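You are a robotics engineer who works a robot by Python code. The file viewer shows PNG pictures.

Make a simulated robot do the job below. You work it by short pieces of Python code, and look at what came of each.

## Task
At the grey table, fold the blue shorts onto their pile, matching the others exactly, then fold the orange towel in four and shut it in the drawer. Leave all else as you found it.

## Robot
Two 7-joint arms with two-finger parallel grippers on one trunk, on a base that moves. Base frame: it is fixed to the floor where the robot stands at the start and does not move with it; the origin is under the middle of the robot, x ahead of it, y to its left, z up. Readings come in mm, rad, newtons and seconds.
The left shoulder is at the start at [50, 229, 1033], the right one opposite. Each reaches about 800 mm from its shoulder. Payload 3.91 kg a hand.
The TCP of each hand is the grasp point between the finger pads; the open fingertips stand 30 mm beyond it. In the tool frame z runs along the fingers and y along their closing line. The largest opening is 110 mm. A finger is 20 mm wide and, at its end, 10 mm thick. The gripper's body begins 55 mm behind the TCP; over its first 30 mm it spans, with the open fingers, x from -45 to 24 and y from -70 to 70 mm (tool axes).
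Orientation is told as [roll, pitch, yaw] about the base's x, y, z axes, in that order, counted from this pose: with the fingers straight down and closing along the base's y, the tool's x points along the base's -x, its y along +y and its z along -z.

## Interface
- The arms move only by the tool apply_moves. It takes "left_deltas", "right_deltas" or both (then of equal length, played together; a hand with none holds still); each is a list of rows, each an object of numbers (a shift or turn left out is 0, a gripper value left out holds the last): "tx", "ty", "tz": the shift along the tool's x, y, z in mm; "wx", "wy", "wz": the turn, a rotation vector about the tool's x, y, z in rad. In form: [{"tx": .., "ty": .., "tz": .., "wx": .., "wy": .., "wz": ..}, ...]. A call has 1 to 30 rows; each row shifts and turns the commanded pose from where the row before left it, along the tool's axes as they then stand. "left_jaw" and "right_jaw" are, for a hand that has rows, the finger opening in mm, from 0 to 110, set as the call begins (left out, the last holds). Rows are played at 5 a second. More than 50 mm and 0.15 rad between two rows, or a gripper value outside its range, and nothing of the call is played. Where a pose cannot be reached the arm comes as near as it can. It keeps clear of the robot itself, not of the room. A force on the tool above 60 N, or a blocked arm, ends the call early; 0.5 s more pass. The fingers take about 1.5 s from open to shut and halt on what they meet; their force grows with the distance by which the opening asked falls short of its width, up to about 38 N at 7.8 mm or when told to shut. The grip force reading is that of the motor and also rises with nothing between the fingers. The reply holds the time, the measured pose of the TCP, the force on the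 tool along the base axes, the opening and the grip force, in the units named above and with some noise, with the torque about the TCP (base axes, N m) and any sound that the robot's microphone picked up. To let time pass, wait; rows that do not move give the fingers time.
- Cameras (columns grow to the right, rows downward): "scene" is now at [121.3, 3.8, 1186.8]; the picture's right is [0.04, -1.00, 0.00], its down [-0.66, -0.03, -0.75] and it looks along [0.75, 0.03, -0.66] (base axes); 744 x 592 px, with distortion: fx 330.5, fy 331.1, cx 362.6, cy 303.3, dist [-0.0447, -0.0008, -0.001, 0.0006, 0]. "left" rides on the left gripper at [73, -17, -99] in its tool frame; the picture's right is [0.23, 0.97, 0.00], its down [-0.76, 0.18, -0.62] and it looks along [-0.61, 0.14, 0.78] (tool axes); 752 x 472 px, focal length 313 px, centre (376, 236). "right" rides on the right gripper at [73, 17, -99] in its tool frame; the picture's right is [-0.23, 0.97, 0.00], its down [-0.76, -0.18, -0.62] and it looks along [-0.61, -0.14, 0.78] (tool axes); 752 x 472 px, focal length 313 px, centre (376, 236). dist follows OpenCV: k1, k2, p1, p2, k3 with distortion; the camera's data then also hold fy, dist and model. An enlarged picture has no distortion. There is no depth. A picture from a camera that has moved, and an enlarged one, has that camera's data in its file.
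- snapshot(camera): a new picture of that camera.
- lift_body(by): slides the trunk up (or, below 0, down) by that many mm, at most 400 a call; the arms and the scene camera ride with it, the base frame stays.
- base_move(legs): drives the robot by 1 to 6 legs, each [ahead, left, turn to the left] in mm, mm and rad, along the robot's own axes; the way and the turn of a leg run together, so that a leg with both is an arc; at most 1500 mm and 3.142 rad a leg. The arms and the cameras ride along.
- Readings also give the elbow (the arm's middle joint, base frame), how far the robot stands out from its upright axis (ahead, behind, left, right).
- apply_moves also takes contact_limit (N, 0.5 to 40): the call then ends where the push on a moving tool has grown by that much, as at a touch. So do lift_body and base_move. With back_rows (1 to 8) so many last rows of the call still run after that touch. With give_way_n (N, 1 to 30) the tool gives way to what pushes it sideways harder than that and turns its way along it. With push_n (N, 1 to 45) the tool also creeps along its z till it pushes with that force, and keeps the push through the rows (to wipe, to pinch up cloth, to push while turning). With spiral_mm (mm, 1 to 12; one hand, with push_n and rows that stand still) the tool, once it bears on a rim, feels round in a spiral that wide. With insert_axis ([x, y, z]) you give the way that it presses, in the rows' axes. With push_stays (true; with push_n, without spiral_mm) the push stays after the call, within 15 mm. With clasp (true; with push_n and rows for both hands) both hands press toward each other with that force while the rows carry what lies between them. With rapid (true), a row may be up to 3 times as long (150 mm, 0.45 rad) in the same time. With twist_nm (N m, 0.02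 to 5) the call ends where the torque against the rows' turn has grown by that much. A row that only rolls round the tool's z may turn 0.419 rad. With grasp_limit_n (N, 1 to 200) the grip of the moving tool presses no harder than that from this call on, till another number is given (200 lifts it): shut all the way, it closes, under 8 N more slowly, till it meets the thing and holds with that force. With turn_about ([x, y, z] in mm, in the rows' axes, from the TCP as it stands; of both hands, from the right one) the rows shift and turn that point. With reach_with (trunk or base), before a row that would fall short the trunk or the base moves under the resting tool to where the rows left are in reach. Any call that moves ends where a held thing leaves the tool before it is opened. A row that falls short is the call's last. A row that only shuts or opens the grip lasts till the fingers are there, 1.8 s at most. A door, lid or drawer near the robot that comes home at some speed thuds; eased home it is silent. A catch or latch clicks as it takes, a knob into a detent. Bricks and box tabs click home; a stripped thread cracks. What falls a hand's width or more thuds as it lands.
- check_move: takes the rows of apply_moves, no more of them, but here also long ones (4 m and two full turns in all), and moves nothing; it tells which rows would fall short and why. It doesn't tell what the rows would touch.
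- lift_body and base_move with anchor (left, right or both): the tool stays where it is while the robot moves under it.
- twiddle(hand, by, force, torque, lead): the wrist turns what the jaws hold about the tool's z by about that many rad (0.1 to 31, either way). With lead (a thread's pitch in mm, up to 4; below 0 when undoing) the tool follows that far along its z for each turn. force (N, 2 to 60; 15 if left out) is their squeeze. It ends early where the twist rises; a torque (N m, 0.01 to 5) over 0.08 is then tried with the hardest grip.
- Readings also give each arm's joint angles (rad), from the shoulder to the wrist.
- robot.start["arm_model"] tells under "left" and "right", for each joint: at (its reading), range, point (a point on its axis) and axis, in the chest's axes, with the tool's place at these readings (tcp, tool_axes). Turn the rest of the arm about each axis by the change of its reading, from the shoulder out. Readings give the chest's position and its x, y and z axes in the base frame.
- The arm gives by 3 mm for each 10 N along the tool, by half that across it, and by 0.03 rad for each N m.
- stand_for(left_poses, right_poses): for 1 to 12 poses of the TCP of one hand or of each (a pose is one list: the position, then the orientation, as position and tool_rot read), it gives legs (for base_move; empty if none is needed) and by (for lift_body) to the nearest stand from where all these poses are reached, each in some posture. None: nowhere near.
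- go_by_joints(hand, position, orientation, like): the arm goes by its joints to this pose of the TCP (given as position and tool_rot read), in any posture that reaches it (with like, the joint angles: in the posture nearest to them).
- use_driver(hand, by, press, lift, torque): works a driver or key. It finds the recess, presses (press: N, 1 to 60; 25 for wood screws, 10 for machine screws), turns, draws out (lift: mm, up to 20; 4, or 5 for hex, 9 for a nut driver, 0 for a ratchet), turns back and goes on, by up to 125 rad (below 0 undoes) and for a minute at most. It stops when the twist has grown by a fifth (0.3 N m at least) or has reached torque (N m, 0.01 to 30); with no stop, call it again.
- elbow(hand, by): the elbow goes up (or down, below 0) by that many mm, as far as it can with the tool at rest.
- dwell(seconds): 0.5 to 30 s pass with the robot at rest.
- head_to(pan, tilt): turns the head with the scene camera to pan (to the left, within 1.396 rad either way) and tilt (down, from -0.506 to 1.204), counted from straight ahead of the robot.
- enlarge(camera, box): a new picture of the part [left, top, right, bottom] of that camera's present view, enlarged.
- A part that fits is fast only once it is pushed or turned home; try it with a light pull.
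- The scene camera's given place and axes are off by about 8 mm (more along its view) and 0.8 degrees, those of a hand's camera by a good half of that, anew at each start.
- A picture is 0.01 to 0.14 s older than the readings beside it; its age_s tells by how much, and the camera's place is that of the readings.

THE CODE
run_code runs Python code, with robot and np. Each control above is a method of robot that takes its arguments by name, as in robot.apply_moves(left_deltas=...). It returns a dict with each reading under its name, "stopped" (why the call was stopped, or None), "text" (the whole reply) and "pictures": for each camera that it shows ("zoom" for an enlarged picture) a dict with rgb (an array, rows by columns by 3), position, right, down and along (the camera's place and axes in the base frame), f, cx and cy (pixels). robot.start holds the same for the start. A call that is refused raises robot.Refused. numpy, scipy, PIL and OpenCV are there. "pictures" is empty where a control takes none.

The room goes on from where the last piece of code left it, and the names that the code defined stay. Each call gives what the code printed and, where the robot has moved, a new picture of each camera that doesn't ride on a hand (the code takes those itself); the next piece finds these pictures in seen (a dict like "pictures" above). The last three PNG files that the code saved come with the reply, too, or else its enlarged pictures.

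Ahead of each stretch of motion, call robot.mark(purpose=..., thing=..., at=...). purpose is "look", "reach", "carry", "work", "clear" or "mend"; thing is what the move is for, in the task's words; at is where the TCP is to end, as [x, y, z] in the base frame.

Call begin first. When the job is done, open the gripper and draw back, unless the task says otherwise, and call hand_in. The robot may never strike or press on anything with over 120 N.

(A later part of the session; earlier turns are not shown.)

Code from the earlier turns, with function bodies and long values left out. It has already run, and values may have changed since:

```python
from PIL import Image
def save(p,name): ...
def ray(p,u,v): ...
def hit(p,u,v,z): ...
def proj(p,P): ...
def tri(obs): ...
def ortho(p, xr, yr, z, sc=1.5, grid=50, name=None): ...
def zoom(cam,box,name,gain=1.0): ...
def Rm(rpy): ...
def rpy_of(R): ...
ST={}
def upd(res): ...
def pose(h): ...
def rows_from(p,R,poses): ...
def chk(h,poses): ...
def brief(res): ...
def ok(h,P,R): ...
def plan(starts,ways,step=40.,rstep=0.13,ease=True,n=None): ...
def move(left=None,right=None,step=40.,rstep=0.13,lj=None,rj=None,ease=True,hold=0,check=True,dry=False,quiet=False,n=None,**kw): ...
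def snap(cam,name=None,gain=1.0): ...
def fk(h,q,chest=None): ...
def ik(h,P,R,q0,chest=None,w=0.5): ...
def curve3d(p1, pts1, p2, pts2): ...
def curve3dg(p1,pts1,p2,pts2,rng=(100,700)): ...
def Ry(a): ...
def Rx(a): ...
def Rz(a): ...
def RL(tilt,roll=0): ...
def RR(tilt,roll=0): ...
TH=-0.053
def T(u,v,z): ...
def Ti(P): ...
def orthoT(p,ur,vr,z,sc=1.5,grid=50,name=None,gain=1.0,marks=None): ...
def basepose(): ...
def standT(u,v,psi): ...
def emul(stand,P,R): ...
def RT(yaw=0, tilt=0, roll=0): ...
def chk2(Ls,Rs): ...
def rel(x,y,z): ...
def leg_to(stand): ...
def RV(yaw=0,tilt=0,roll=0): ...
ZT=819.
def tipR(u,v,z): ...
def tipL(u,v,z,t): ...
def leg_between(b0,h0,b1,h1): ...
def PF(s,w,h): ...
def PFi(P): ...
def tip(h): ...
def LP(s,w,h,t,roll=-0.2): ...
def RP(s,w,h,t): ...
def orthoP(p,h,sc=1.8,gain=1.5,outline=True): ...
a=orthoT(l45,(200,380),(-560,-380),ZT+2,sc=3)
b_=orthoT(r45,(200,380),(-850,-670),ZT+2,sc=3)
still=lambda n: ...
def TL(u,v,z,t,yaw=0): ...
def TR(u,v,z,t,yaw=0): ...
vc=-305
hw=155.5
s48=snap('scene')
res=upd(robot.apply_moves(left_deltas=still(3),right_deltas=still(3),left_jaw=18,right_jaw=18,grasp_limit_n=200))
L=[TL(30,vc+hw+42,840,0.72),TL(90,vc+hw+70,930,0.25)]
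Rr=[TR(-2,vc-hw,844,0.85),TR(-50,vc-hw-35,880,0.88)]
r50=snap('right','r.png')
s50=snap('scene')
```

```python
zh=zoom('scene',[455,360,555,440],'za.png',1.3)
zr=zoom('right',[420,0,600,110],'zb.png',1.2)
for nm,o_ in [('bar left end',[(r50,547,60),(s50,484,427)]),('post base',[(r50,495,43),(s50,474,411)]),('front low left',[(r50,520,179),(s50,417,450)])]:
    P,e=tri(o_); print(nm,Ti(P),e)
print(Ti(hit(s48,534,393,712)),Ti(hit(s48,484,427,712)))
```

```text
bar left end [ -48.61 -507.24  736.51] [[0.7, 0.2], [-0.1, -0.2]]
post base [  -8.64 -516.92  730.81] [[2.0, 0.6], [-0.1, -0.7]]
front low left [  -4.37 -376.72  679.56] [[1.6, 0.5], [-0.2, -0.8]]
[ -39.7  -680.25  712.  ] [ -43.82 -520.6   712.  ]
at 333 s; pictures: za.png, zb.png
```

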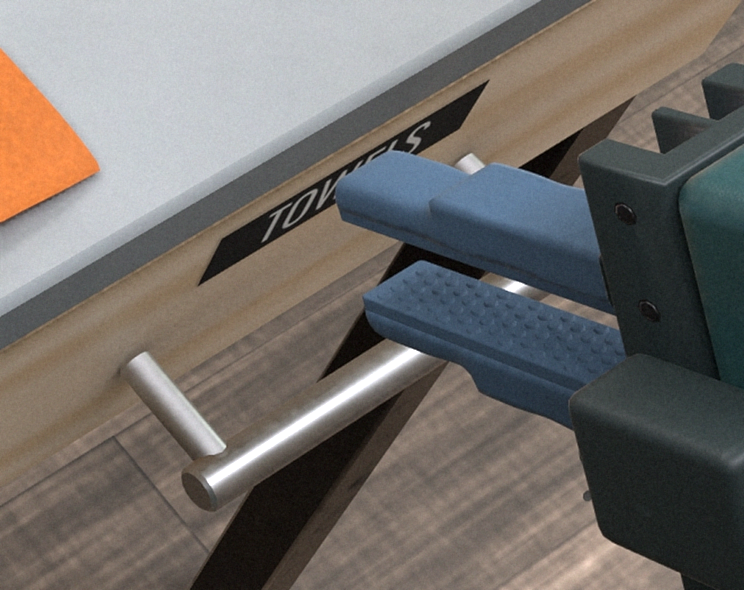

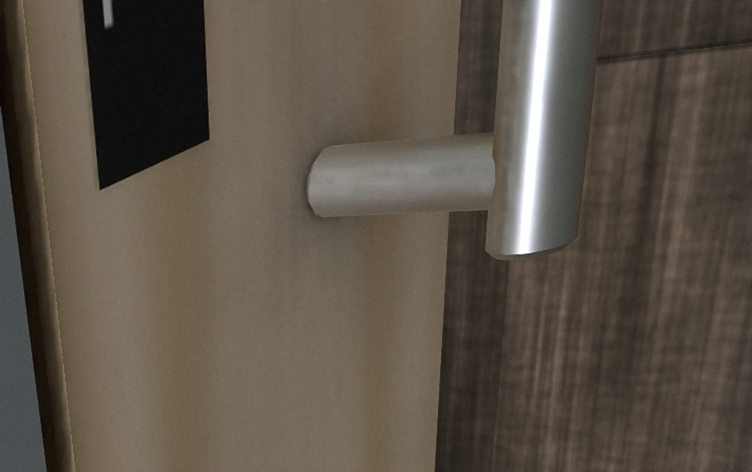

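```python
Rh=Rz(TH)@Ry(-0.95)@Rm([0,0,np.pi/2])
robot.mark(purpose='reach',thing='drawer handle',at=[float(x) for x in T(-57,-580,733)])
move(right=[(T(-112,-575,830),Rh),(T(-115,-582,775),Rh)],step=25,rj=36,hold=1)
r51=snap('right','r.png',1.1)
```

```text
t 335.4 stopped None
  left [813.4, 706.4, 959.8] [0.251, -0.002, -1.623] F [-0.2, -0.3, -0.1] gap 18.1 0.0 elb [834.0, 993.2, 1071.0]
  right [590.3, 213.6, 775.7] [-0.95, 0.005, 1.52] F [0.5, 0.6, 0.2] gap 36.3 0.0 elb [206.2, 330.0, 1046.0]
  base [446.5, 713.0, -0.553] chest z 1254.9
   ["right joints allow a turn about the tool's z of: [4.712, -3.316]"]
at 335 s; pictures: scene, r.png
```

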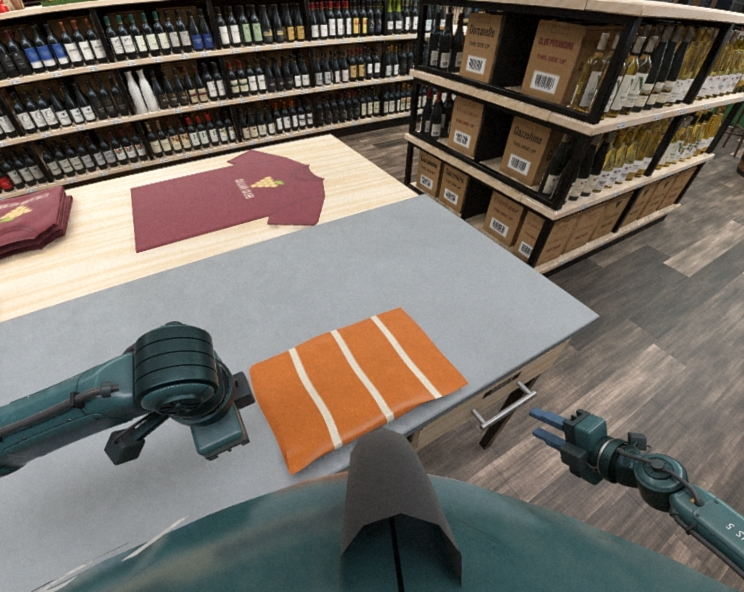

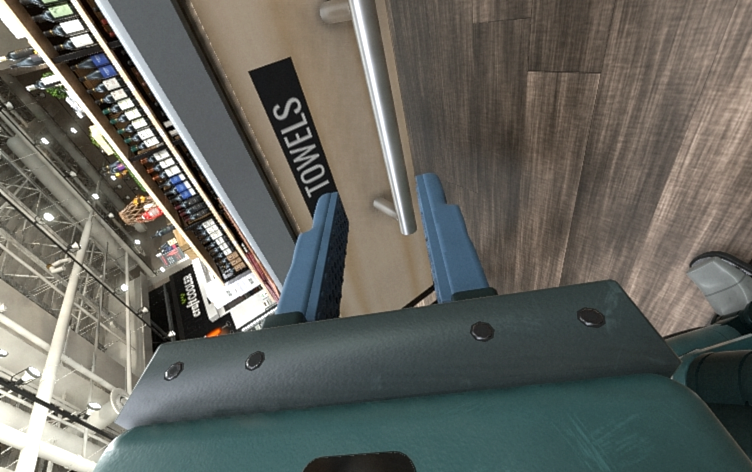

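```python
P,e=tri([(r50,547,59),(r51,409,233)]); print('bar left end',Ti(P),e)
P2,e=tri([(r50,497,43),(r51,379,204)]); print('post base',Ti(P2),e)
z0_=Ti(P)[2]
for uv in [(362,10),(381,100),(397,180)]: print(Ti(hit(r51,*uv,z0_)))
print(Ti(hit(r51,328,12,z0_)))
```

```text
bar left end [ -36.94 -500.44  712.52] [[1.3, 1.1], [-1.1, -1.0]]
post base [   3.46 -511.73  710.91] [[1.4, 1.3], [-1.2, -1.1]]
[ -36.95 -649.15  712.52]
[ -37.35 -603.97  712.52]
[ -36.71 -548.41  712.52]
[  -0.28 -651.57  712.52]
at 335 s; pictures: none, as the robot has not moved
```

```python
G=T(-37,-582,712.5)-Rh[:,2]*13
move(right=[(G-Rh[:,2]*40,Rh),(G,Rh)],step=18,quiet=True)
res=upd(robot.apply_moves(right_deltas=still(4),right_jaw=0,grasp_limit_n=35)); brief(res)
robot.mark(purpose='work',thing='drawer',at=[float(x) for x in G+Rz(TH)@np.array([-290,0,0])])
du=Rz(TH)@np.array([1.,0,0])
p,R=pose('right')
res=move(right=[(p-du*25,R)],step=8,ease=False,contact_limit=25,give_way_n=6)
r52=snap('right','r.png',1.1)
```

```text
t 338.6 stopped None
  left [813.4, 706.1, 959.8] [0.251, -0.002, -1.623] F [0.0, 0.0, -0.2] gap 18.1 0.1 elb [834.0, 992.9, 1070.9]
  right [656.6, 211.4, 718.8] [-0.946, 0.004, 1.52] F [-2.2, 0.2, 0.3] gap 13.7 37.6 elb [285.2, 344.1, 995.1]
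  base [446.5, 713.0, -0.553] chest z 1254.9
   ["right joints allow a turn about the tool's z of: [4.712, -3.142]"]
t 340.0 stopped None
  left [813.6, 706.0, 959.6] [0.251, -0.002, -1.623] F [-0.2, 0.0, -0.2] gap 18.1 0.0 elb [832.9, 992.9, 1071.0]
  right [634.4, 212.7, 718.9] [-0.948, 0.004, 1.52] F [3.7, -0.5, 0.2] gap 13.7 37.7 elb [266.9, 351.2, 998.0]
  base [446.5, 713.0, -0.553] chest z 1254.8
   ["right joints allow a turn about the tool's z of: [4.712, -3.142]"]
at 340 s; pictures: scene, r.png
```

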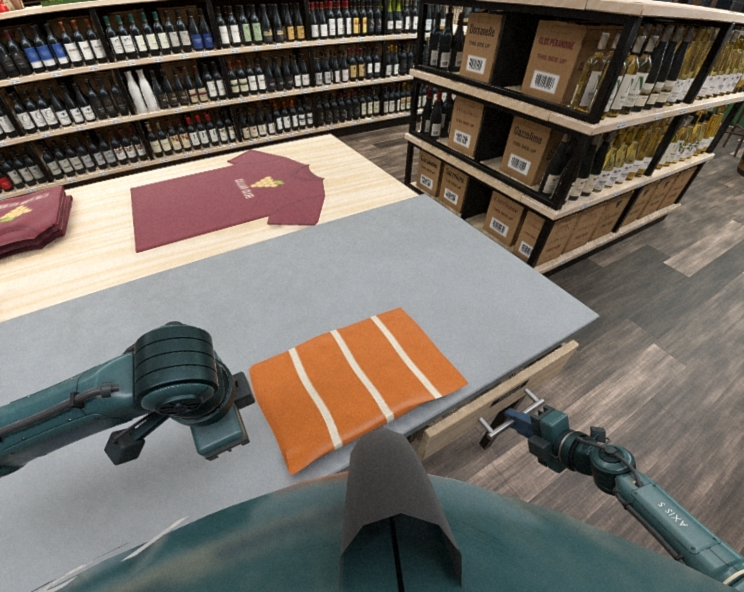

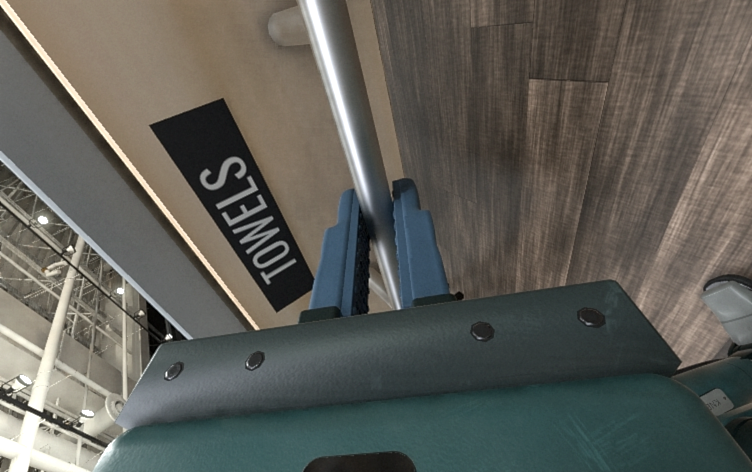

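```python
p,R=pose('right')
res=move(right=[(p-du*290,R)],step=20,ease=False,contact_limit=10,give_way_n=6)
print(Ti(pose('right')[0]))
r53=snap('right','r.png',1.1); s53=snap('scene')
```

```text
t 352.0 stopped None
  left [813.5, 706.1, 959.6] [0.251, -0.002, -1.623] F [-0.2, 0.0, -0.2] gap 18.1 0.2 elb [832.9, 992.9, 1071.0]
  right [344.6, 226.2, 719.5] [-0.955, 0.007, 1.52] F [3.6, -4.3, 0.2] gap 13.7 38.4 elb [143.1, 434.9, 1049.0]
  base [446.5, 713.0, -0.553] chest z 1254.8
   ["right joints allow a turn about the tool's z of: [4.363, -2.443]"]
[-360.98 -583.74  719.5 ]
at 352 s; pictures: scene, r.png
```

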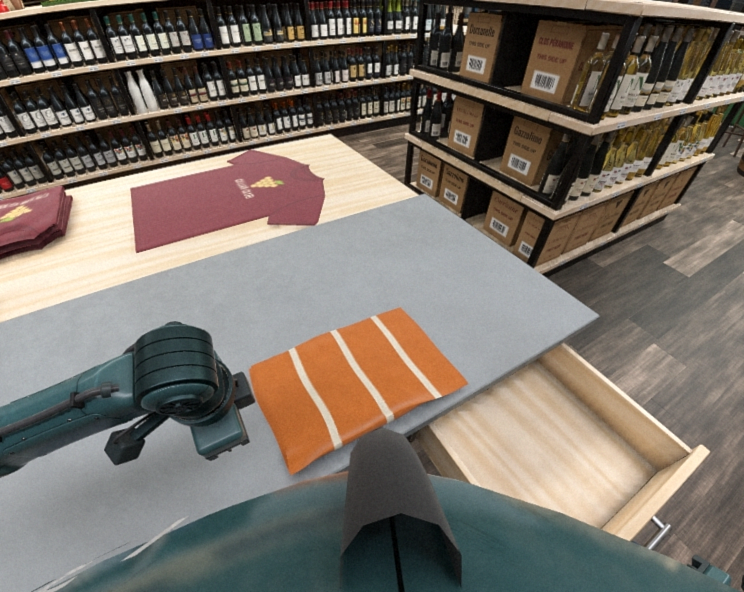

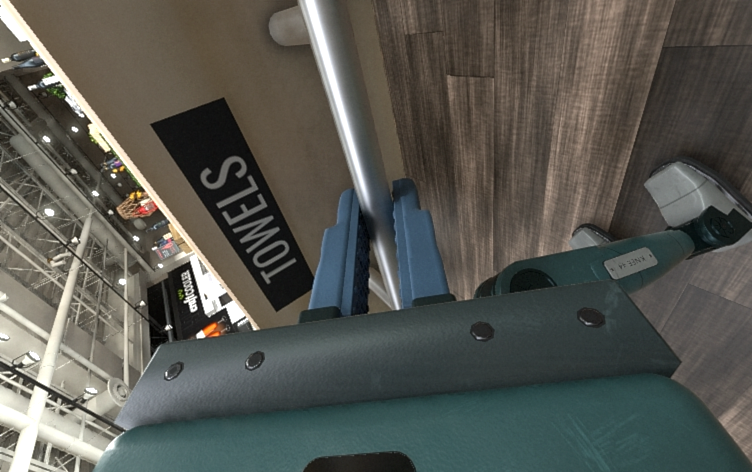

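```python
HANDLE=pose('right')
robot.mark(purpose='reach',thing='orange towel',at=[float(x) for x in T(48,-308,851)])
res=upd(robot.apply_moves(right_deltas=still(2),right_jaw=40,grasp_limit_n=200))
p,R=pose('right'); pl,Rl=pose('left')
RL2=RV(-np.pi,0); RR2=RV(0,0)
Rr=[(p-R[:,2]*45,R),(T(-370,-570,860),Rz(TH)@Ry(-0.6)@Rm([0,0,1.3])),(T(-150,-450,960),RV(0.5,0.1)),(T(42,-310,965),RR2)]
L=[(pl,Rl),(T(120,-110,965),RV(-1.9,0)),(T(190,-220,970),RV(-2.6,0)),(T(240,-308,965),RL2)]
move(left=L,right=Rr,step=38,dry=True)
move(left=L,right=Rr,step=38,lj=44,rj=44,hold=1)
l54=snap('left','l.png'); r54=snap('right','r.png')
a=orthoT(l54,(-30,330),(-540,-80),ZT+5,sc=1.45); b_=orthoT(r54,(-30,330),(-540,-80),ZT+5,sc=1.45)
Image.fromarray(np.hstack([a,b_])).save('o0.png')
```

```text
20 rows: right hand would fall short: row 14, 15, 16, 17, 18, 19, 20 (row 14: joint 6, 7 at its end (1 is at the shoulder); short by 11.0 mm and 0.017 rad; another posture of the arm reaches the last pose; with reach_with the robot looks for a place from which the rows are in reach)
NOT MOVED right hand would fall short: row 14, 15, 16, 17, 18, 19, 20 (row 14: joint 6, 7 at its end (1 is at the shoulder); short by 11.0 mm and 0.017 rad; another posture of the arm reaches the last pose; with reach_with the robot looks for a place from which the rows are in reach)
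Traceback (most recent call last):
  File "code105", line 10, in <module>
    move(left=L,right=Rr,step=38,lj=44,rj=44,hold=1)
    ~~~~^^^^^^^^^^^^^^^^^^^^^^^^^^^^^^^^^^^^^^^^^^^^
  File "code14", line 44, in move
    print('NOT MOVED',c['text']); raise RuntimeError('reach')
                                  ^^^^^^^^^^^^^^^^^^^^^^^^^^^
RuntimeError: reach
at 353 s; pictures: scene
```

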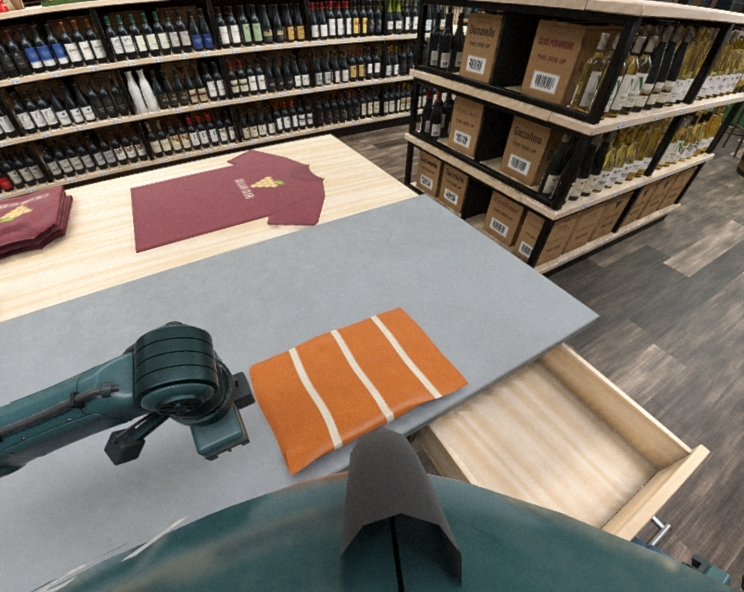

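```python
print(ST['right_joint angles'],ST['left_joint angles'])
q=np.array(ST['right_joint angles'])
for seed in ([1.3,0.6,-1.5,1.8,1.5,-1.5,0.5],[1.0,0.8,-1.3,1.8,1.3,-1.4,0.9]):
    qt,e,er=ik('right',T(42,-310,965),RR2,seed); print(qt,e,er)
p,R=pose('right')
for Rr in ([(p-R[:,2]*45,R),(T(-380,-570,880),Rz(TH)@Ry(-0.95)@Rm([0,0,1.57])),(T(-150,-450,960),Rz(TH)@Ry(-0.9)@Rm([0,0,0.8])),(T(42,-310,965),RR2)],
           [(p-R[:,2]*45,R),(T(-390,-570,850),Rz(TH)@Ry(-0.2)@Rm([0,0,1.5])),(T(-150,-450,960),RV(0.8,0.0)),(T(42,-310,965),RR2)]):
    move(right=Rr,step=38,dry=True)
```

```text
[-0.733, 0.553, 0.335, 1.18, -0.848, 0.909, -0.585] [0.581, 0.805, -1.007, 2.395, 0.7, -1.901, 0.159]
[ 1.29  0.39 -1.57  1.82  1.29 -1.53  0.93] 0.00045430065082241797 1.96851805238675e-06
[ 1.17  0.39 -1.44  1.82  1.21 -1.64  0.9 ] 0.00036360158865006697 1.436779618619369e-06
23 rows: right hand would fall short: row 13, 14, 15, 16, 17, 18, 19, 20, 21, 22, 23 (row 13: joint 4 at its end (1 is at the shoulder); short by 7.0 mm and 0.017 rad; another posture of the arm reaches the last pose; with reach_with the robot looks for a place from which the rows are in reach)
23 rows: right hand would fall short: row 18, 19, 20, 21, 22, 23 (row 18: joint 6, 7 at its end (1 is at the shoulder); short by 27.0 mm and 0.087 rad; another posture of the arm reaches the last pose; with reach_with the robot looks for a place from which the rows are in reach)
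at 353 s; pictures: scene
```

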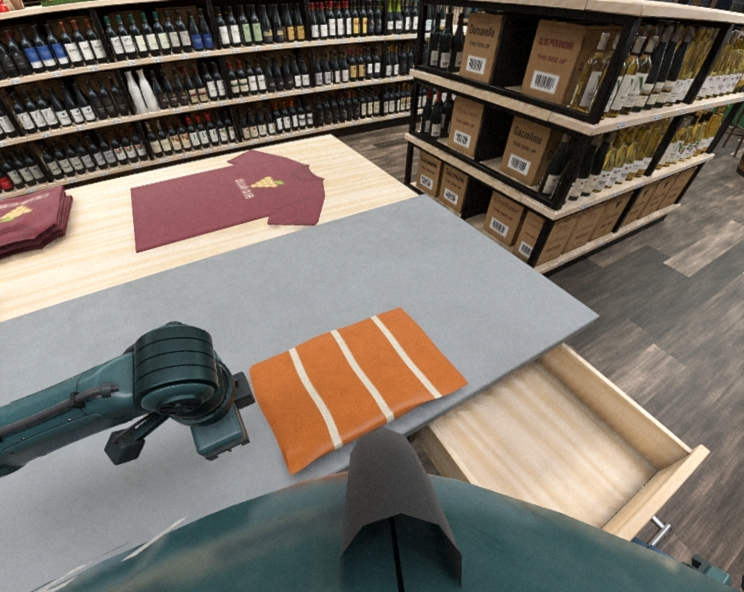

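```python
p,R=pose('right'); pl,Rl=pose('left')
Rr=[(p-R[:,2]*45,R),(T(-385,-600,860),Rz(TH)@Ry(-0.45)@Rm([0,0,1.3])),(T(-300,-600,965),RV(0.9,0.0))]
L=[(pl,Rl),(T(160,-160,970),RV(-2.2,0)),(T(240,-308,965),RL2)]
move(left=L,right=Rr,step=38,dry=True)
move(left=L,right=Rr,step=38,lj=44,rj=44)
q=np.array(ST['right_joint angles']); print(q)
qt,e,er=ik('right',T(42,-310,965),RR2,[1.29,0.39,-1.57,1.82,1.29,-1.53,0.93])
for s in np.linspace(0,1,9):
    P,Rq,pts,_=fk('right',q+(qt-q)*s); print(Ti(P),Rz(-TH)@Rq[:,2],Ti(pts[3]))
```

```text
16 rows: every row is in reach
t 357.2 stopped None
  left [958.6, 469.4, 964.2] [-0.005, 0.004, 3.089] F [0.1, 0.1, 0.0] gap 44.4 0.1 elb [873.0, 755.9, 1151.0]
  right [403.2, 208.6, 963.9] [0.005, -0.002, 0.843] F [0.2, -0.1, 0.0] gap 43.7 0.1 elb [135.1, 337.9, 1119.1]
  base [446.5, 713.0, -0.553] chest z 1254.0
   ["left joints allow a turn about the tool's z of: [1.047, -5.411]", "right joints allow a turn about the tool's z of: [1.222, -4.887]"]
[-0.8   0.92  0.75  2.23 -2.01  1.72  1.91]
[-301.26 -598.19  964.24] [-0.  0. -1.] [-576.22 -483.2  1119.45]
[-160.45 -515.8   976.37] [ 0.54  0.39 -0.75] [-541.42 -484.77 1075.17]
[ -53.34 -463.92 1059.92] [ 0.81  0.55 -0.19] [-493.18 -491.37 1040.3 ]
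[  20.51 -456.09 1140.78] [0.87 0.42 0.27] [-434.63 -501.69 1019.36]
[  90.63 -453.92 1168.57] [0.91 0.2  0.36] [-370.16 -513.86 1015.47]
[ 156.14 -412.47 1139.74] [0.98 0.14 0.11] [-304.81 -525.73 1030.  ]
[ 177.98 -337.98 1073.44] [ 0.91  0.25 -0.34] [-243.7  -535.14 1062.56]
[ 131.77 -288.81  999.77] [ 0.55  0.26 -0.8 ] [-191.49 -540.13 1111.1 ]
[  42. -310.  965.] [-0.  0. -1.] [-152.02 -539.1  1172.33]
at 357 s; pictures: scene
```

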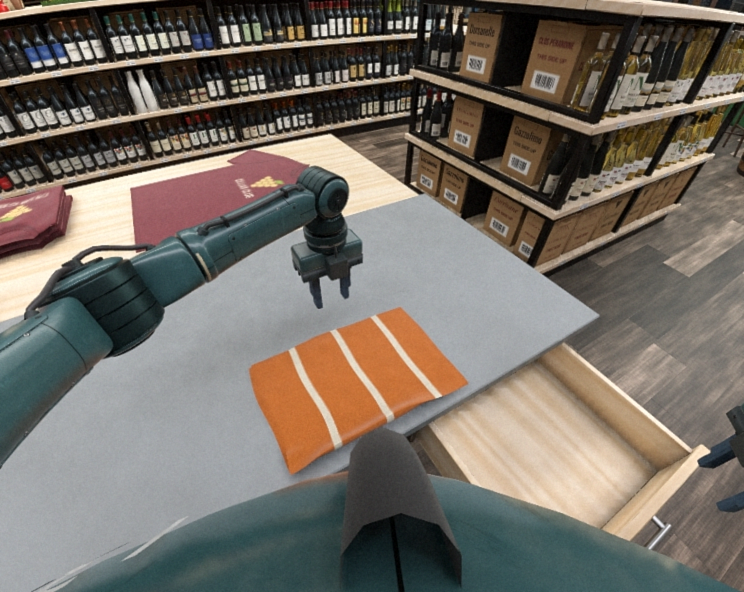

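```python
tgt=T(-90,-480,965); Rt=RV(0.3,0)
qt,e,er=ik('right',tgt,Rt,[1.0,0.6,-1.2,2.0,1.2,-1.6,0.7]); print(qt,e)
lp=pose('left')[0]
for s in np.linspace(0,1,9):
    P,Rq,pts,_=fk('right',q+(qt-q)*s); t_=P+Rq[:,2]*30; print(Ti(P),Ti(pts[3]),round(np.linalg.norm((t_-lp)[:2])))
```

```text
[ 0.95  1.08 -1.21  2.15  1.23 -1.56  0.22] 0.0007413228528291304
[-301.26 -598.19  964.24] [-576.22 -483.2  1119.45] 613
[-165.92 -521.1   989.49] [-545.68 -501.29 1097.51] 440
[ -74.28 -466.07 1072.14] [-512.66 -520.38 1084.45] 323
[ -17.58 -460.13 1152.78] [-479.14 -539.61 1080.32] 268
[  27.33 -487.82 1183.23] [-446.94 -558.16 1084.67] 252
[  62.15 -513.29 1149.47] [-417.68 -575.34 1096.66] 252
[  63.31 -514.61 1072.56] [-392.7  -590.56 1115.12] 257
[   9.66 -497.1   996.13] [-373.   -603.37 1138.66] 286
[ -90. -480.  965.] [-359.26 -613.45 1165.72] 371
at 357 s; pictures: none, as the robot has not moved
```

```python
res=upd(robot.go_by_joints(hand='right',position=[float(x) for x in tgt],orientation=[float(x) for x in rpy_of(Rt)],like=[float(x) for x in qt])); brief(res); print(res['right_joint angles'])
move(right=[(T(42,-310,965),RR2)],step=38,hold=1)
l54=snap('left','l.png'); r54=snap('right','r.png')
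a=orthoT(l54,(-30,330),(-540,-80),ZT+5,sc=1.45); b_=orthoT(r54,(-30,330),(-540,-80),ZT+5,sc=1.45)
Image.fromarray(np.hstack([a,b_])).save('o0.png')
```

```text
t 362.0 stopped None
  left [958.5, 469.6, 964.1] [-0.005, 0.002, 3.089] F [0.2, -0.1, 0.0] gap 44.4 0.1 elb [872.9, 757.0, 1151.0]
  right [620.4, 315.3, 965.0] [0.004, 0.0, 0.25] F [0.2, 0.0, 0.2] gap 43.7 0.1 elb [344.1, 196.1, 1167.0]
  base [446.5, 713.0, -0.553] chest z 1255.0
[0.955, 1.084, -1.22, 2.152, 1.232, -1.552, 0.218]
t 363.9 stopped None
  left [958.4, 469.6, 964.3] [-0.005, 0.004, 3.089] F [0.1, 0.1, -0.1] gap 44.4 0.1 elb [872.9, 757.0, 1151.0]
  right [762.1, 478.2, 964.5] [-0.003, 0.002, -0.055] F [0.5, 0.0, 0.2] gap 43.7 0.1 elb [542.0, 280.0, 1110.1]
  base [446.5, 713.0, -0.553] chest z 1254.5
   ["right joints allow a turn about the tool's z of: [2.269, -3.84]"]
at 364 s; pictures: scene, l.png, r.png, o0.png
```

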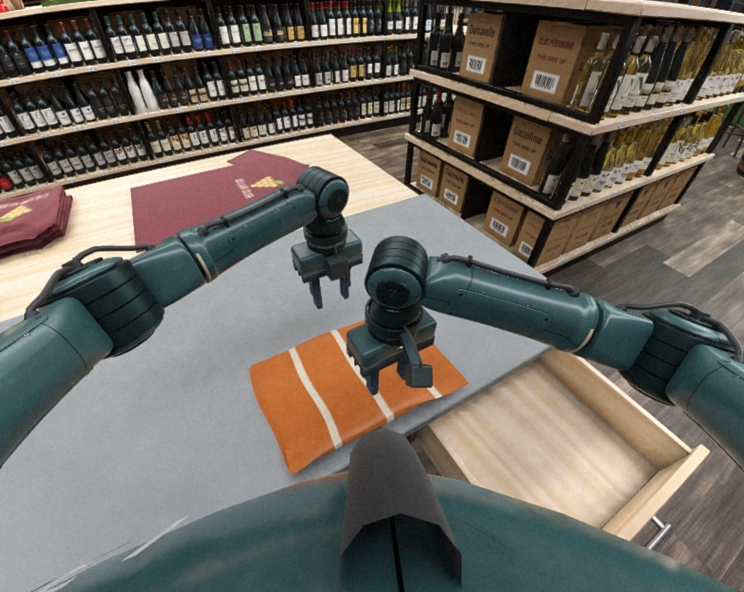

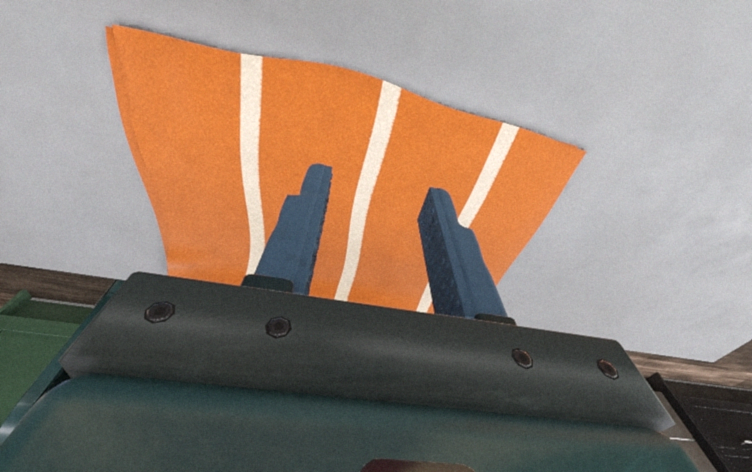

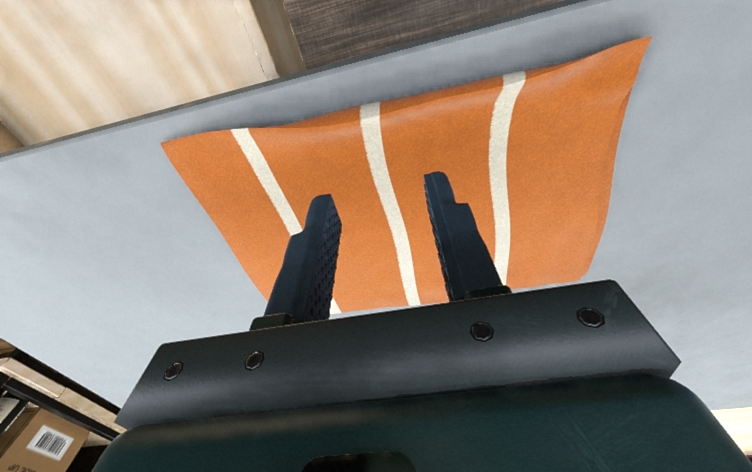

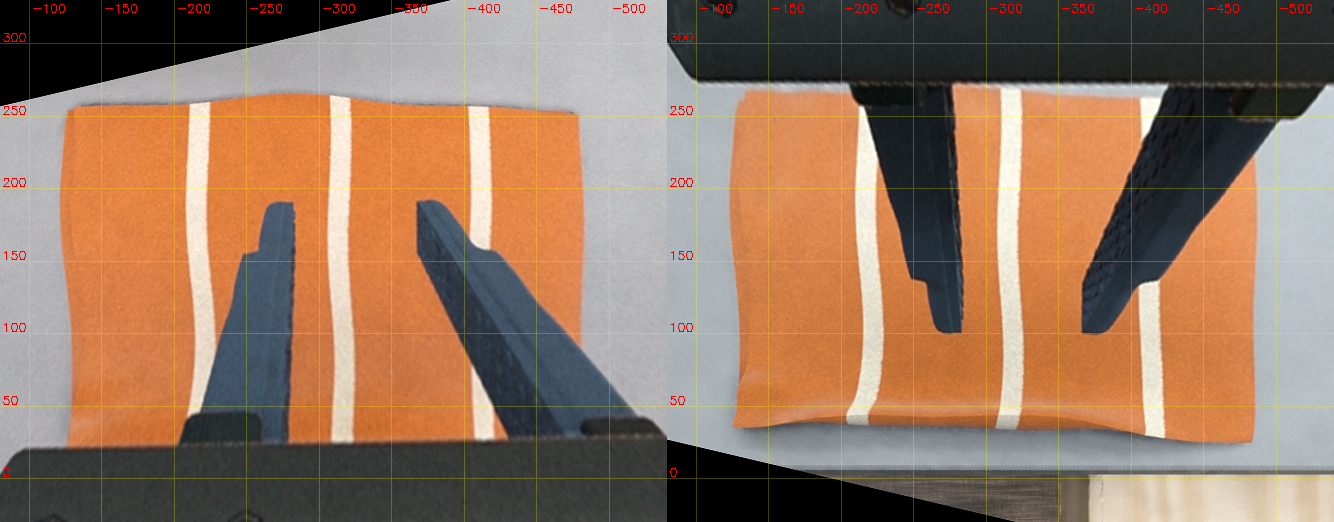

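```python
move(left=[(T(234,-303,895),RL2),(T(234,-303,858),RL2)],right=[(T(55,-305,895),RR2),(T(55,-305,861),RR2)],step=25,quiet=True)
res=upd(robot.apply_moves(left_deltas=still(7),right_deltas=still(7),push_n=9)); brief(res)
res=upd(robot.apply_moves(left_deltas=still(8),right_deltas=still(8),left_jaw=0,right_jaw=0,push_n=9,grasp_limit_n=40)); brief(res)
l55=snap('left','l.png'); r55=snap('right','r.png')
print(Ti(pose('left')[0]),Ti(pose('right')[0]))
```

```text
t 367.2 stopped None
  left [953.2, 474.7, 848.6] [0.0, 0.001, 3.08] F [0.0, 2.5, 10.1] gap 44.4 0.0 elb [842.9, 745.0, 1105.1]
  right [775.2, 482.0, 851.5] [-0.004, -0.005, -0.056] F [-0.8, -1.9, 9.2] gap 43.7 0.0 elb [533.1, 307.1, 1069.0]
  base [446.5, 713.0, -0.553] chest z 1254.6
   ["left joints allow a turn about the tool's z of: [1.047, -5.236]", "right joints allow a turn about the tool's z of: [2.793, -3.84]"]
t 373.8 stopped None
  left [952.9, 472.5, 848.7] [0.007, 0.0, 3.082] F [0.0, -1.2, 8.2] gap 4.1 5.2 elb [842.9, 745.0, 1105.1]
  right [775.5, 481.8, 851.4] [-0.005, -0.006, -0.056] F [0.7, -1.9, 9.6] gap 6.7 4.5 elb [533.1, 307.0, 1067.9]
  base [446.5, 713.0, -0.553] chest z 1254.5
   ["left joints allow a turn about the tool's z of: [1.047, -5.236]", "right joints allow a turn about the tool's z of: [2.793, -3.84]"]
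[ 233.42 -305.56  848.7 ] [  55.77 -305.67  851.4 ]
at 374 s; pictures: scene, l.png, r.png
```

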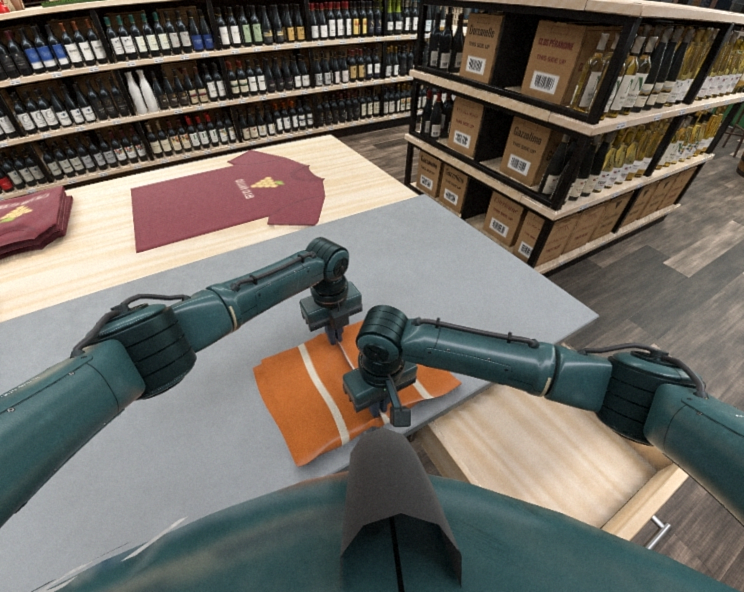

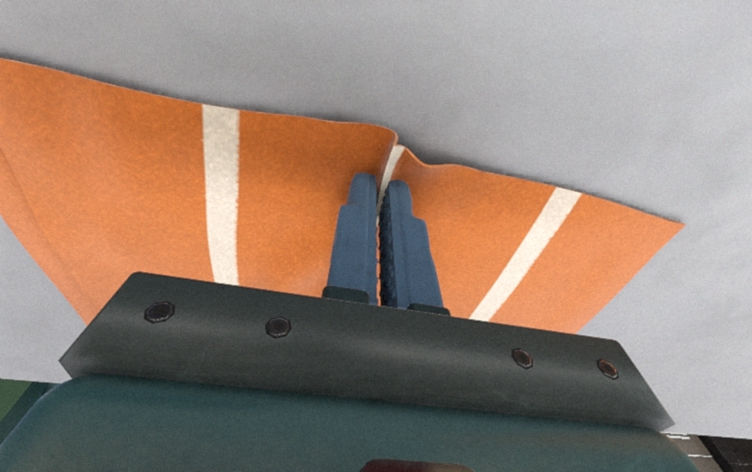

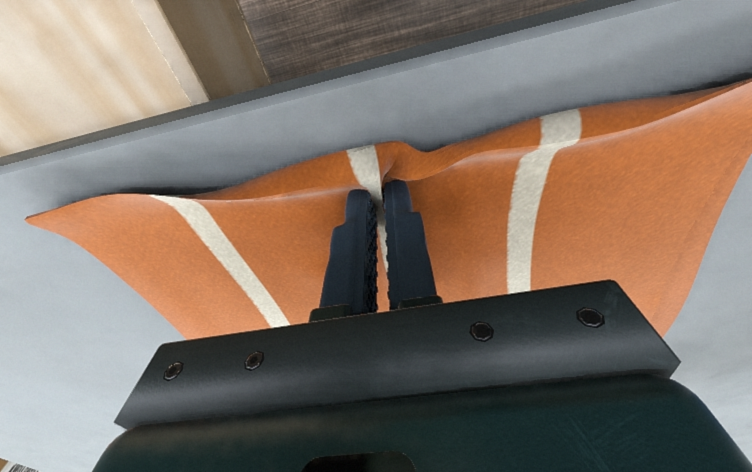

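```python
robot.mark(purpose='work',thing='orange towel',at=[float(x) for x in T(55,-305,1040)])
move(left=[(T(233.5,-305,935),RL2)],right=[(T(55.5,-305,938),RR2)],step=16,hold=1)
l56=snap('left','l.png'); r56=snap('right','r.png')
```

```text
t 375.7 stopped None
  left [954.1, 475.1, 929.9] [-0.002, -0.007, 3.091] F [-0.2, 0.0, -0.1] gap 2.2 37.8 elb [866.3, 760.9, 1129.9]
  right [774.9, 481.8, 934.0] [0.0, 0.001, -0.056] F [0.6, -0.1, -0.3] gap 1.9 37.9 elb [543.0, 293.0, 1094.1]
  base [446.5, 713.0, -0.553] chest z 1254.6
   ["left joints allow a turn about the tool's z of: [1.047, -5.411]", "right joints allow a turn about the tool's z of: [2.443, -3.84]"]
at 376 s; pictures: scene, l.png, r.png
```

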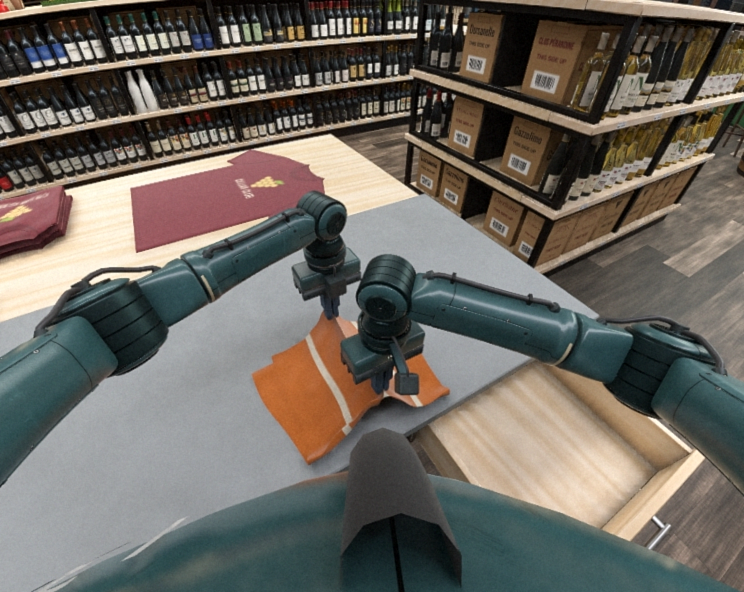

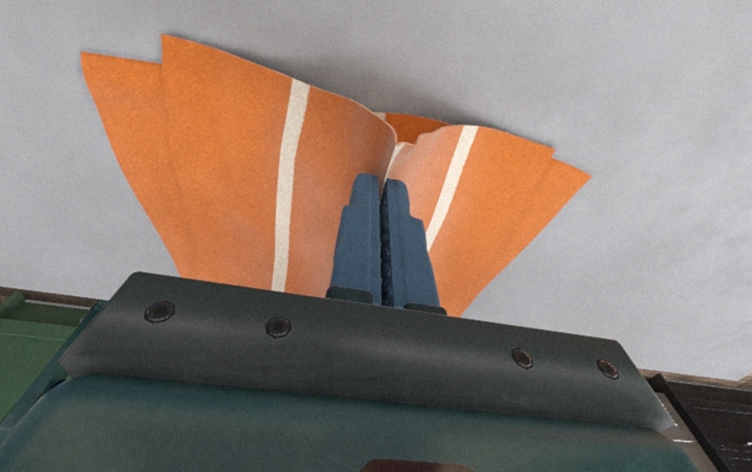

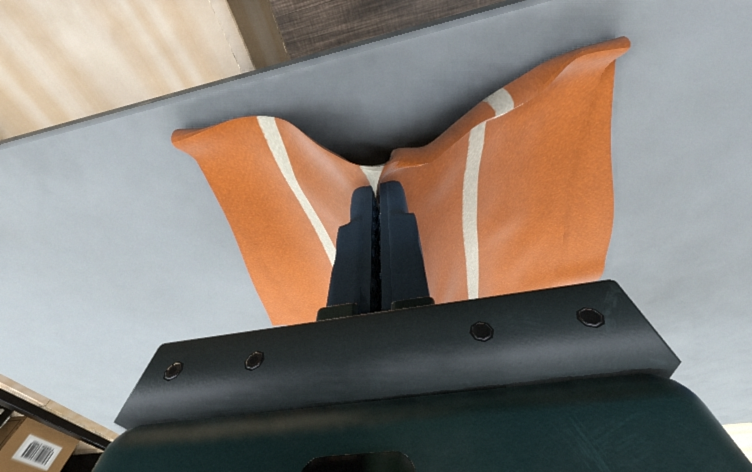

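```python
ims=[orthoT(p_,(100,300),(-520,-90),ZT+4,sc=2.0) for p_ in (l54,l55,l56)]
Image.fromarray(np.vstack(ims)).save('o0.png')
zl=zoom('left',[280,70,500,200],'zb.png',1.1)
```

```text
at 376 s; pictures: o0.png, zb.png
```

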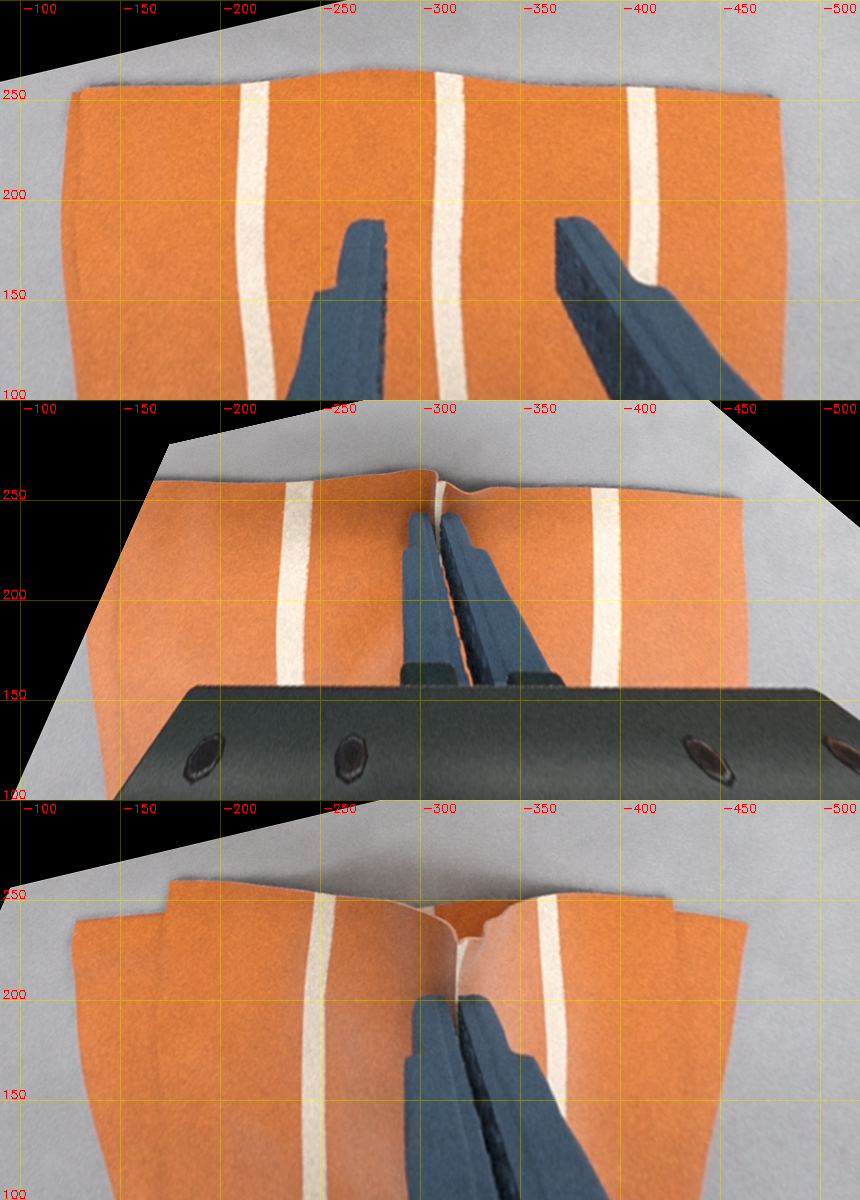

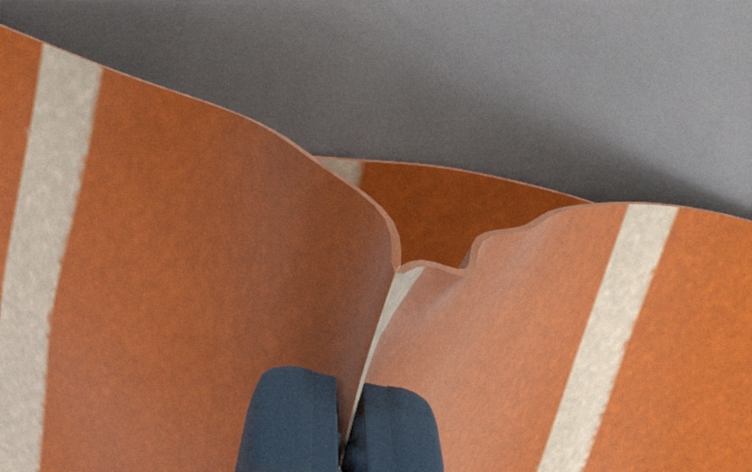

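```python
robot.mark(purpose='mend',thing='orange towel',at=[float(x) for x in T(42,-301,853)])
move(left=[(T(220,-297,900),RL2),(T(219,-297,852),RL2)],right=[(T(42,-301,903),RR2),(T(41,-301,855),RR2)],step=12,hold=1)
l57=snap('left')
res=upd(robot.apply_moves(left_deltas=still(5),right_deltas=still(5),left_jaw=80,right_jaw=72,grasp_limit_n=200)); brief(res)
l58=snap('left','l.png'); r58=snap('right','r.png')
ims=[orthoT(p_,(100,300),(-520,-90),ZT+4,sc=2.0) for p_ in (l57,l58)]
Image.fromarray(np.vstack(ims)).save('o0.png')
```

```text
t 378.3 stopped None
  left [937.9, 481.5, 852.3] [-0.003, 0.003, 3.091] F [-0.7, 0.0, 1.3] gap 2.2 38.5 elb [848.0, 763.0, 1096.9]
  right [760.9, 488.1, 854.7] [0.0, -0.002, -0.045] F [1.8, -0.5, 1.6] gap 1.9 37.5 elb [524.9, 303.1, 1066.0]
  base [446.6, 713.0, -0.553] chest z 1254.5
   ["left joints allow a turn about the tool's z of: [1.047, -5.411]", "right joints allow a turn about the tool's z of: [2.793, -4.014]"]
t 380.4 stopped None
  left [938.7, 481.8, 852.1] [-0.005, 0.003, 3.091] F [-0.1, 0.4, 0.4] gap 79.5 0.1 elb [847.0, 762.0, 1097.0]
  right [761.2, 487.6, 854.6] [0.004, 0.005, -0.047] F [0.5, 0.4, 0.2] gap 72.2 0.1 elb [526.0, 302.9, 1066.1]
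  base [446.5, 713.0, -0.553] chest z 1254.5
   ["left joints allow a turn about the tool's z of: [1.047, -5.411]", "right joints allow a turn about the tool's z of: [2.793, -4.014]"]
at 380 s; pictures: scene, l.png, r.png, o0.png
```

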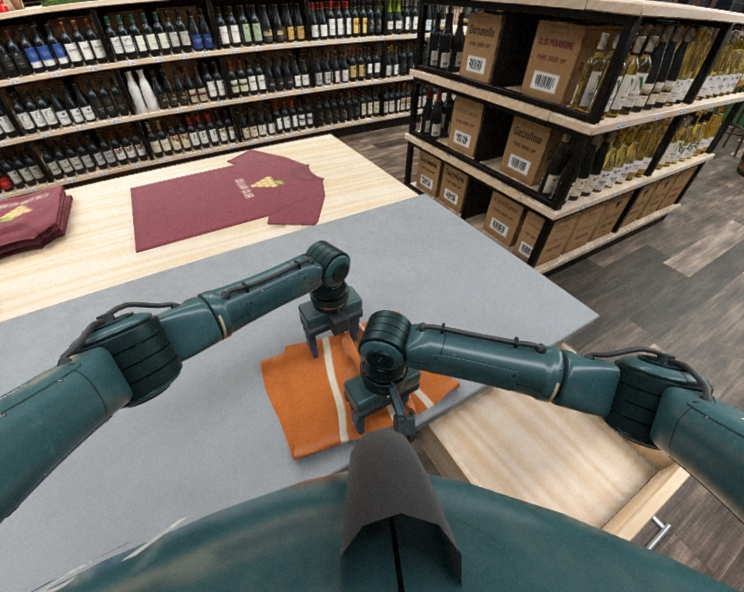

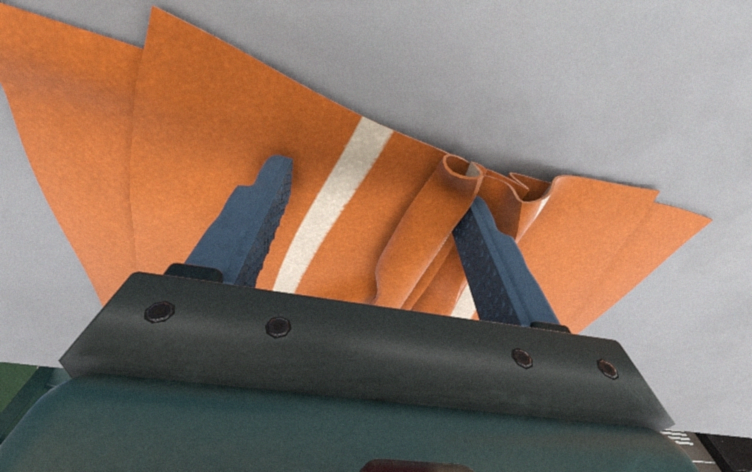

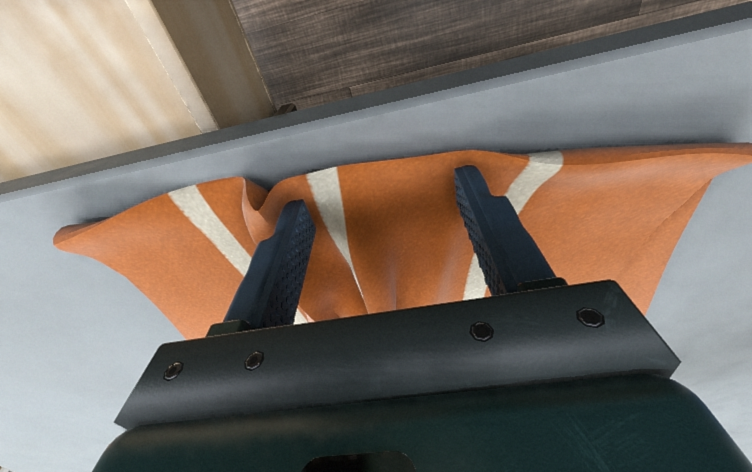

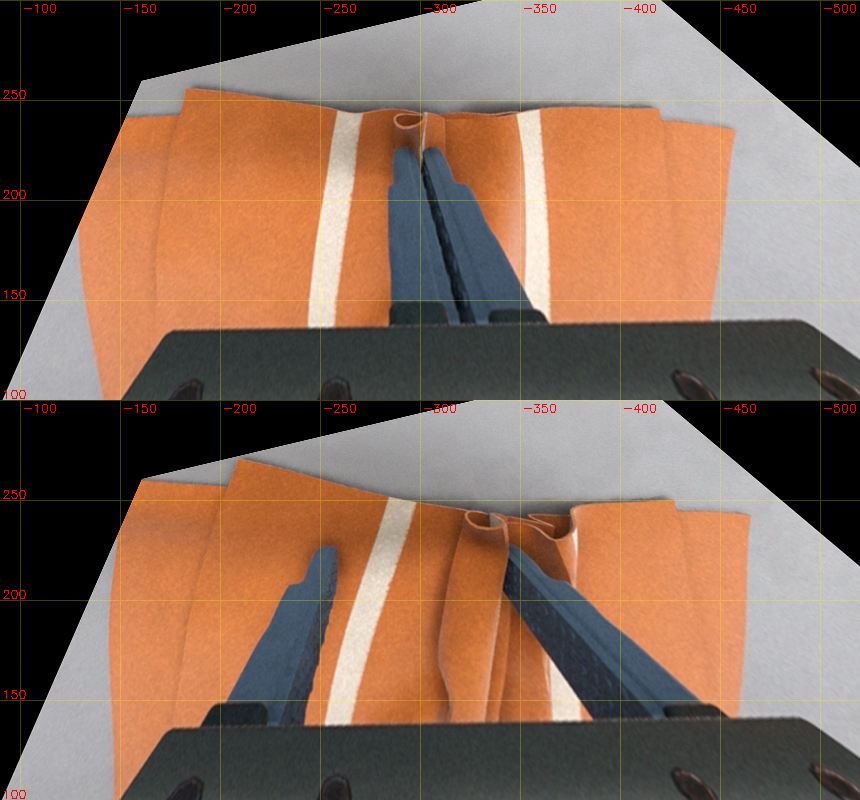

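```python
import inspect
ps=snap('scene','s.png')
pl=snap('left','l.png')
pr=snap('right','r.png')
print(Ti(pose('left')[0]),Ti(pose('right')[0]))
```

```text
<lambda> (n)
[ 218.74 -297.03  852.1 ] [  41.18 -300.64  854.6 ]
at 380 s; pictures: s.png, l.png, r.png
```

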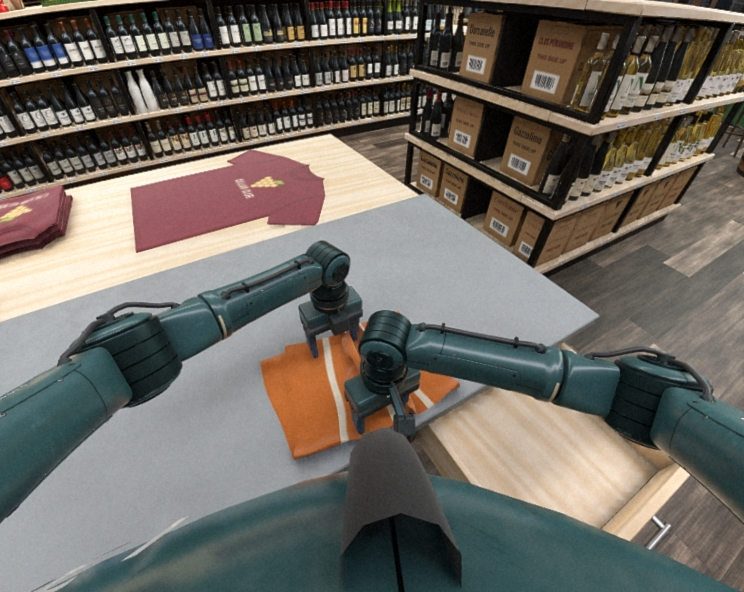

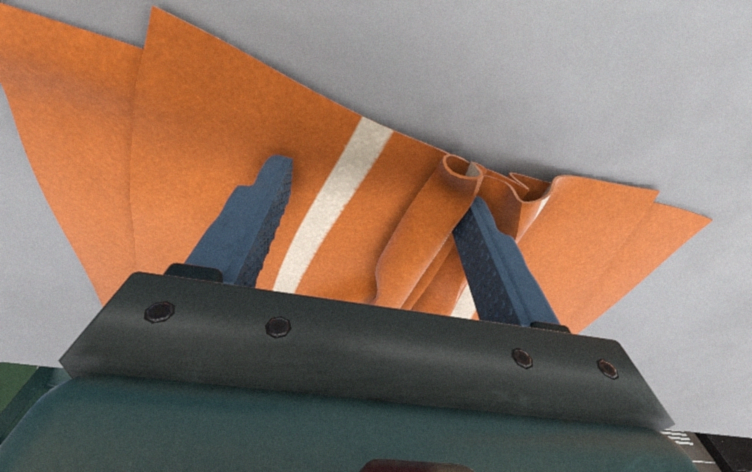

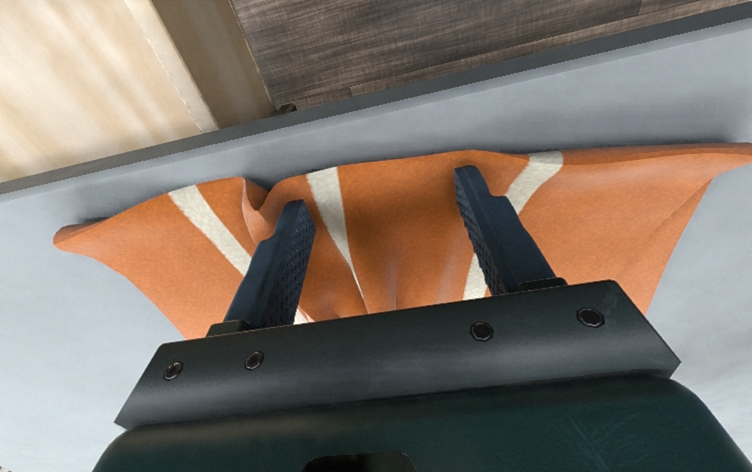

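```python
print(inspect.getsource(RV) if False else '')
o=orthoT(pl,(120,330),(-520,-100),821,sc=2.2,name='o1.png')
o=orthoT(pr,(-30,180),(-520,-100),821,sc=2.2,name='o2.png')
o=orthoT(ps,(-30,330),(-540,-80),821,sc=2.0,name='o3.png')
for nm,(a,b) in dict(topL=(153,7),botL=(0,4),topR=(659,190),botR=(711,219),stripeL=(378,123),pleatL=(445,155),pleatR=(556,177)).items():
    print(nm,Ti(hit(pl,a,b,821)).round(0))
for nm,(a,b) in dict(nearR=(54,240),stripeR=(183,187),pleat=(245,178),mid=(322,169),stripeL=(546,152),nearL=(751,146)).items():
    print(nm,Ti(hit(pr,a,b,822)).round(0))
print(RV(0,0.3).round(2)); print(RV(-np.pi,0.3).round(2))
```

```text
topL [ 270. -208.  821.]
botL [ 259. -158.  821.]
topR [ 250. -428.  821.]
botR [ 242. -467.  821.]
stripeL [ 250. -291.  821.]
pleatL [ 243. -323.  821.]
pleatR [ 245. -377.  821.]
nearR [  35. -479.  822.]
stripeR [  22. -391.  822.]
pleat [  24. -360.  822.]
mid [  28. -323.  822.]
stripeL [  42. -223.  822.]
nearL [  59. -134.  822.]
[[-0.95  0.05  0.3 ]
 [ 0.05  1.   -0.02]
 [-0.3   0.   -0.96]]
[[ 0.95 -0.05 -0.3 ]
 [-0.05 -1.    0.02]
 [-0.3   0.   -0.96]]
at 380 s; pictures: o1.png, o2.png, o3.png
```

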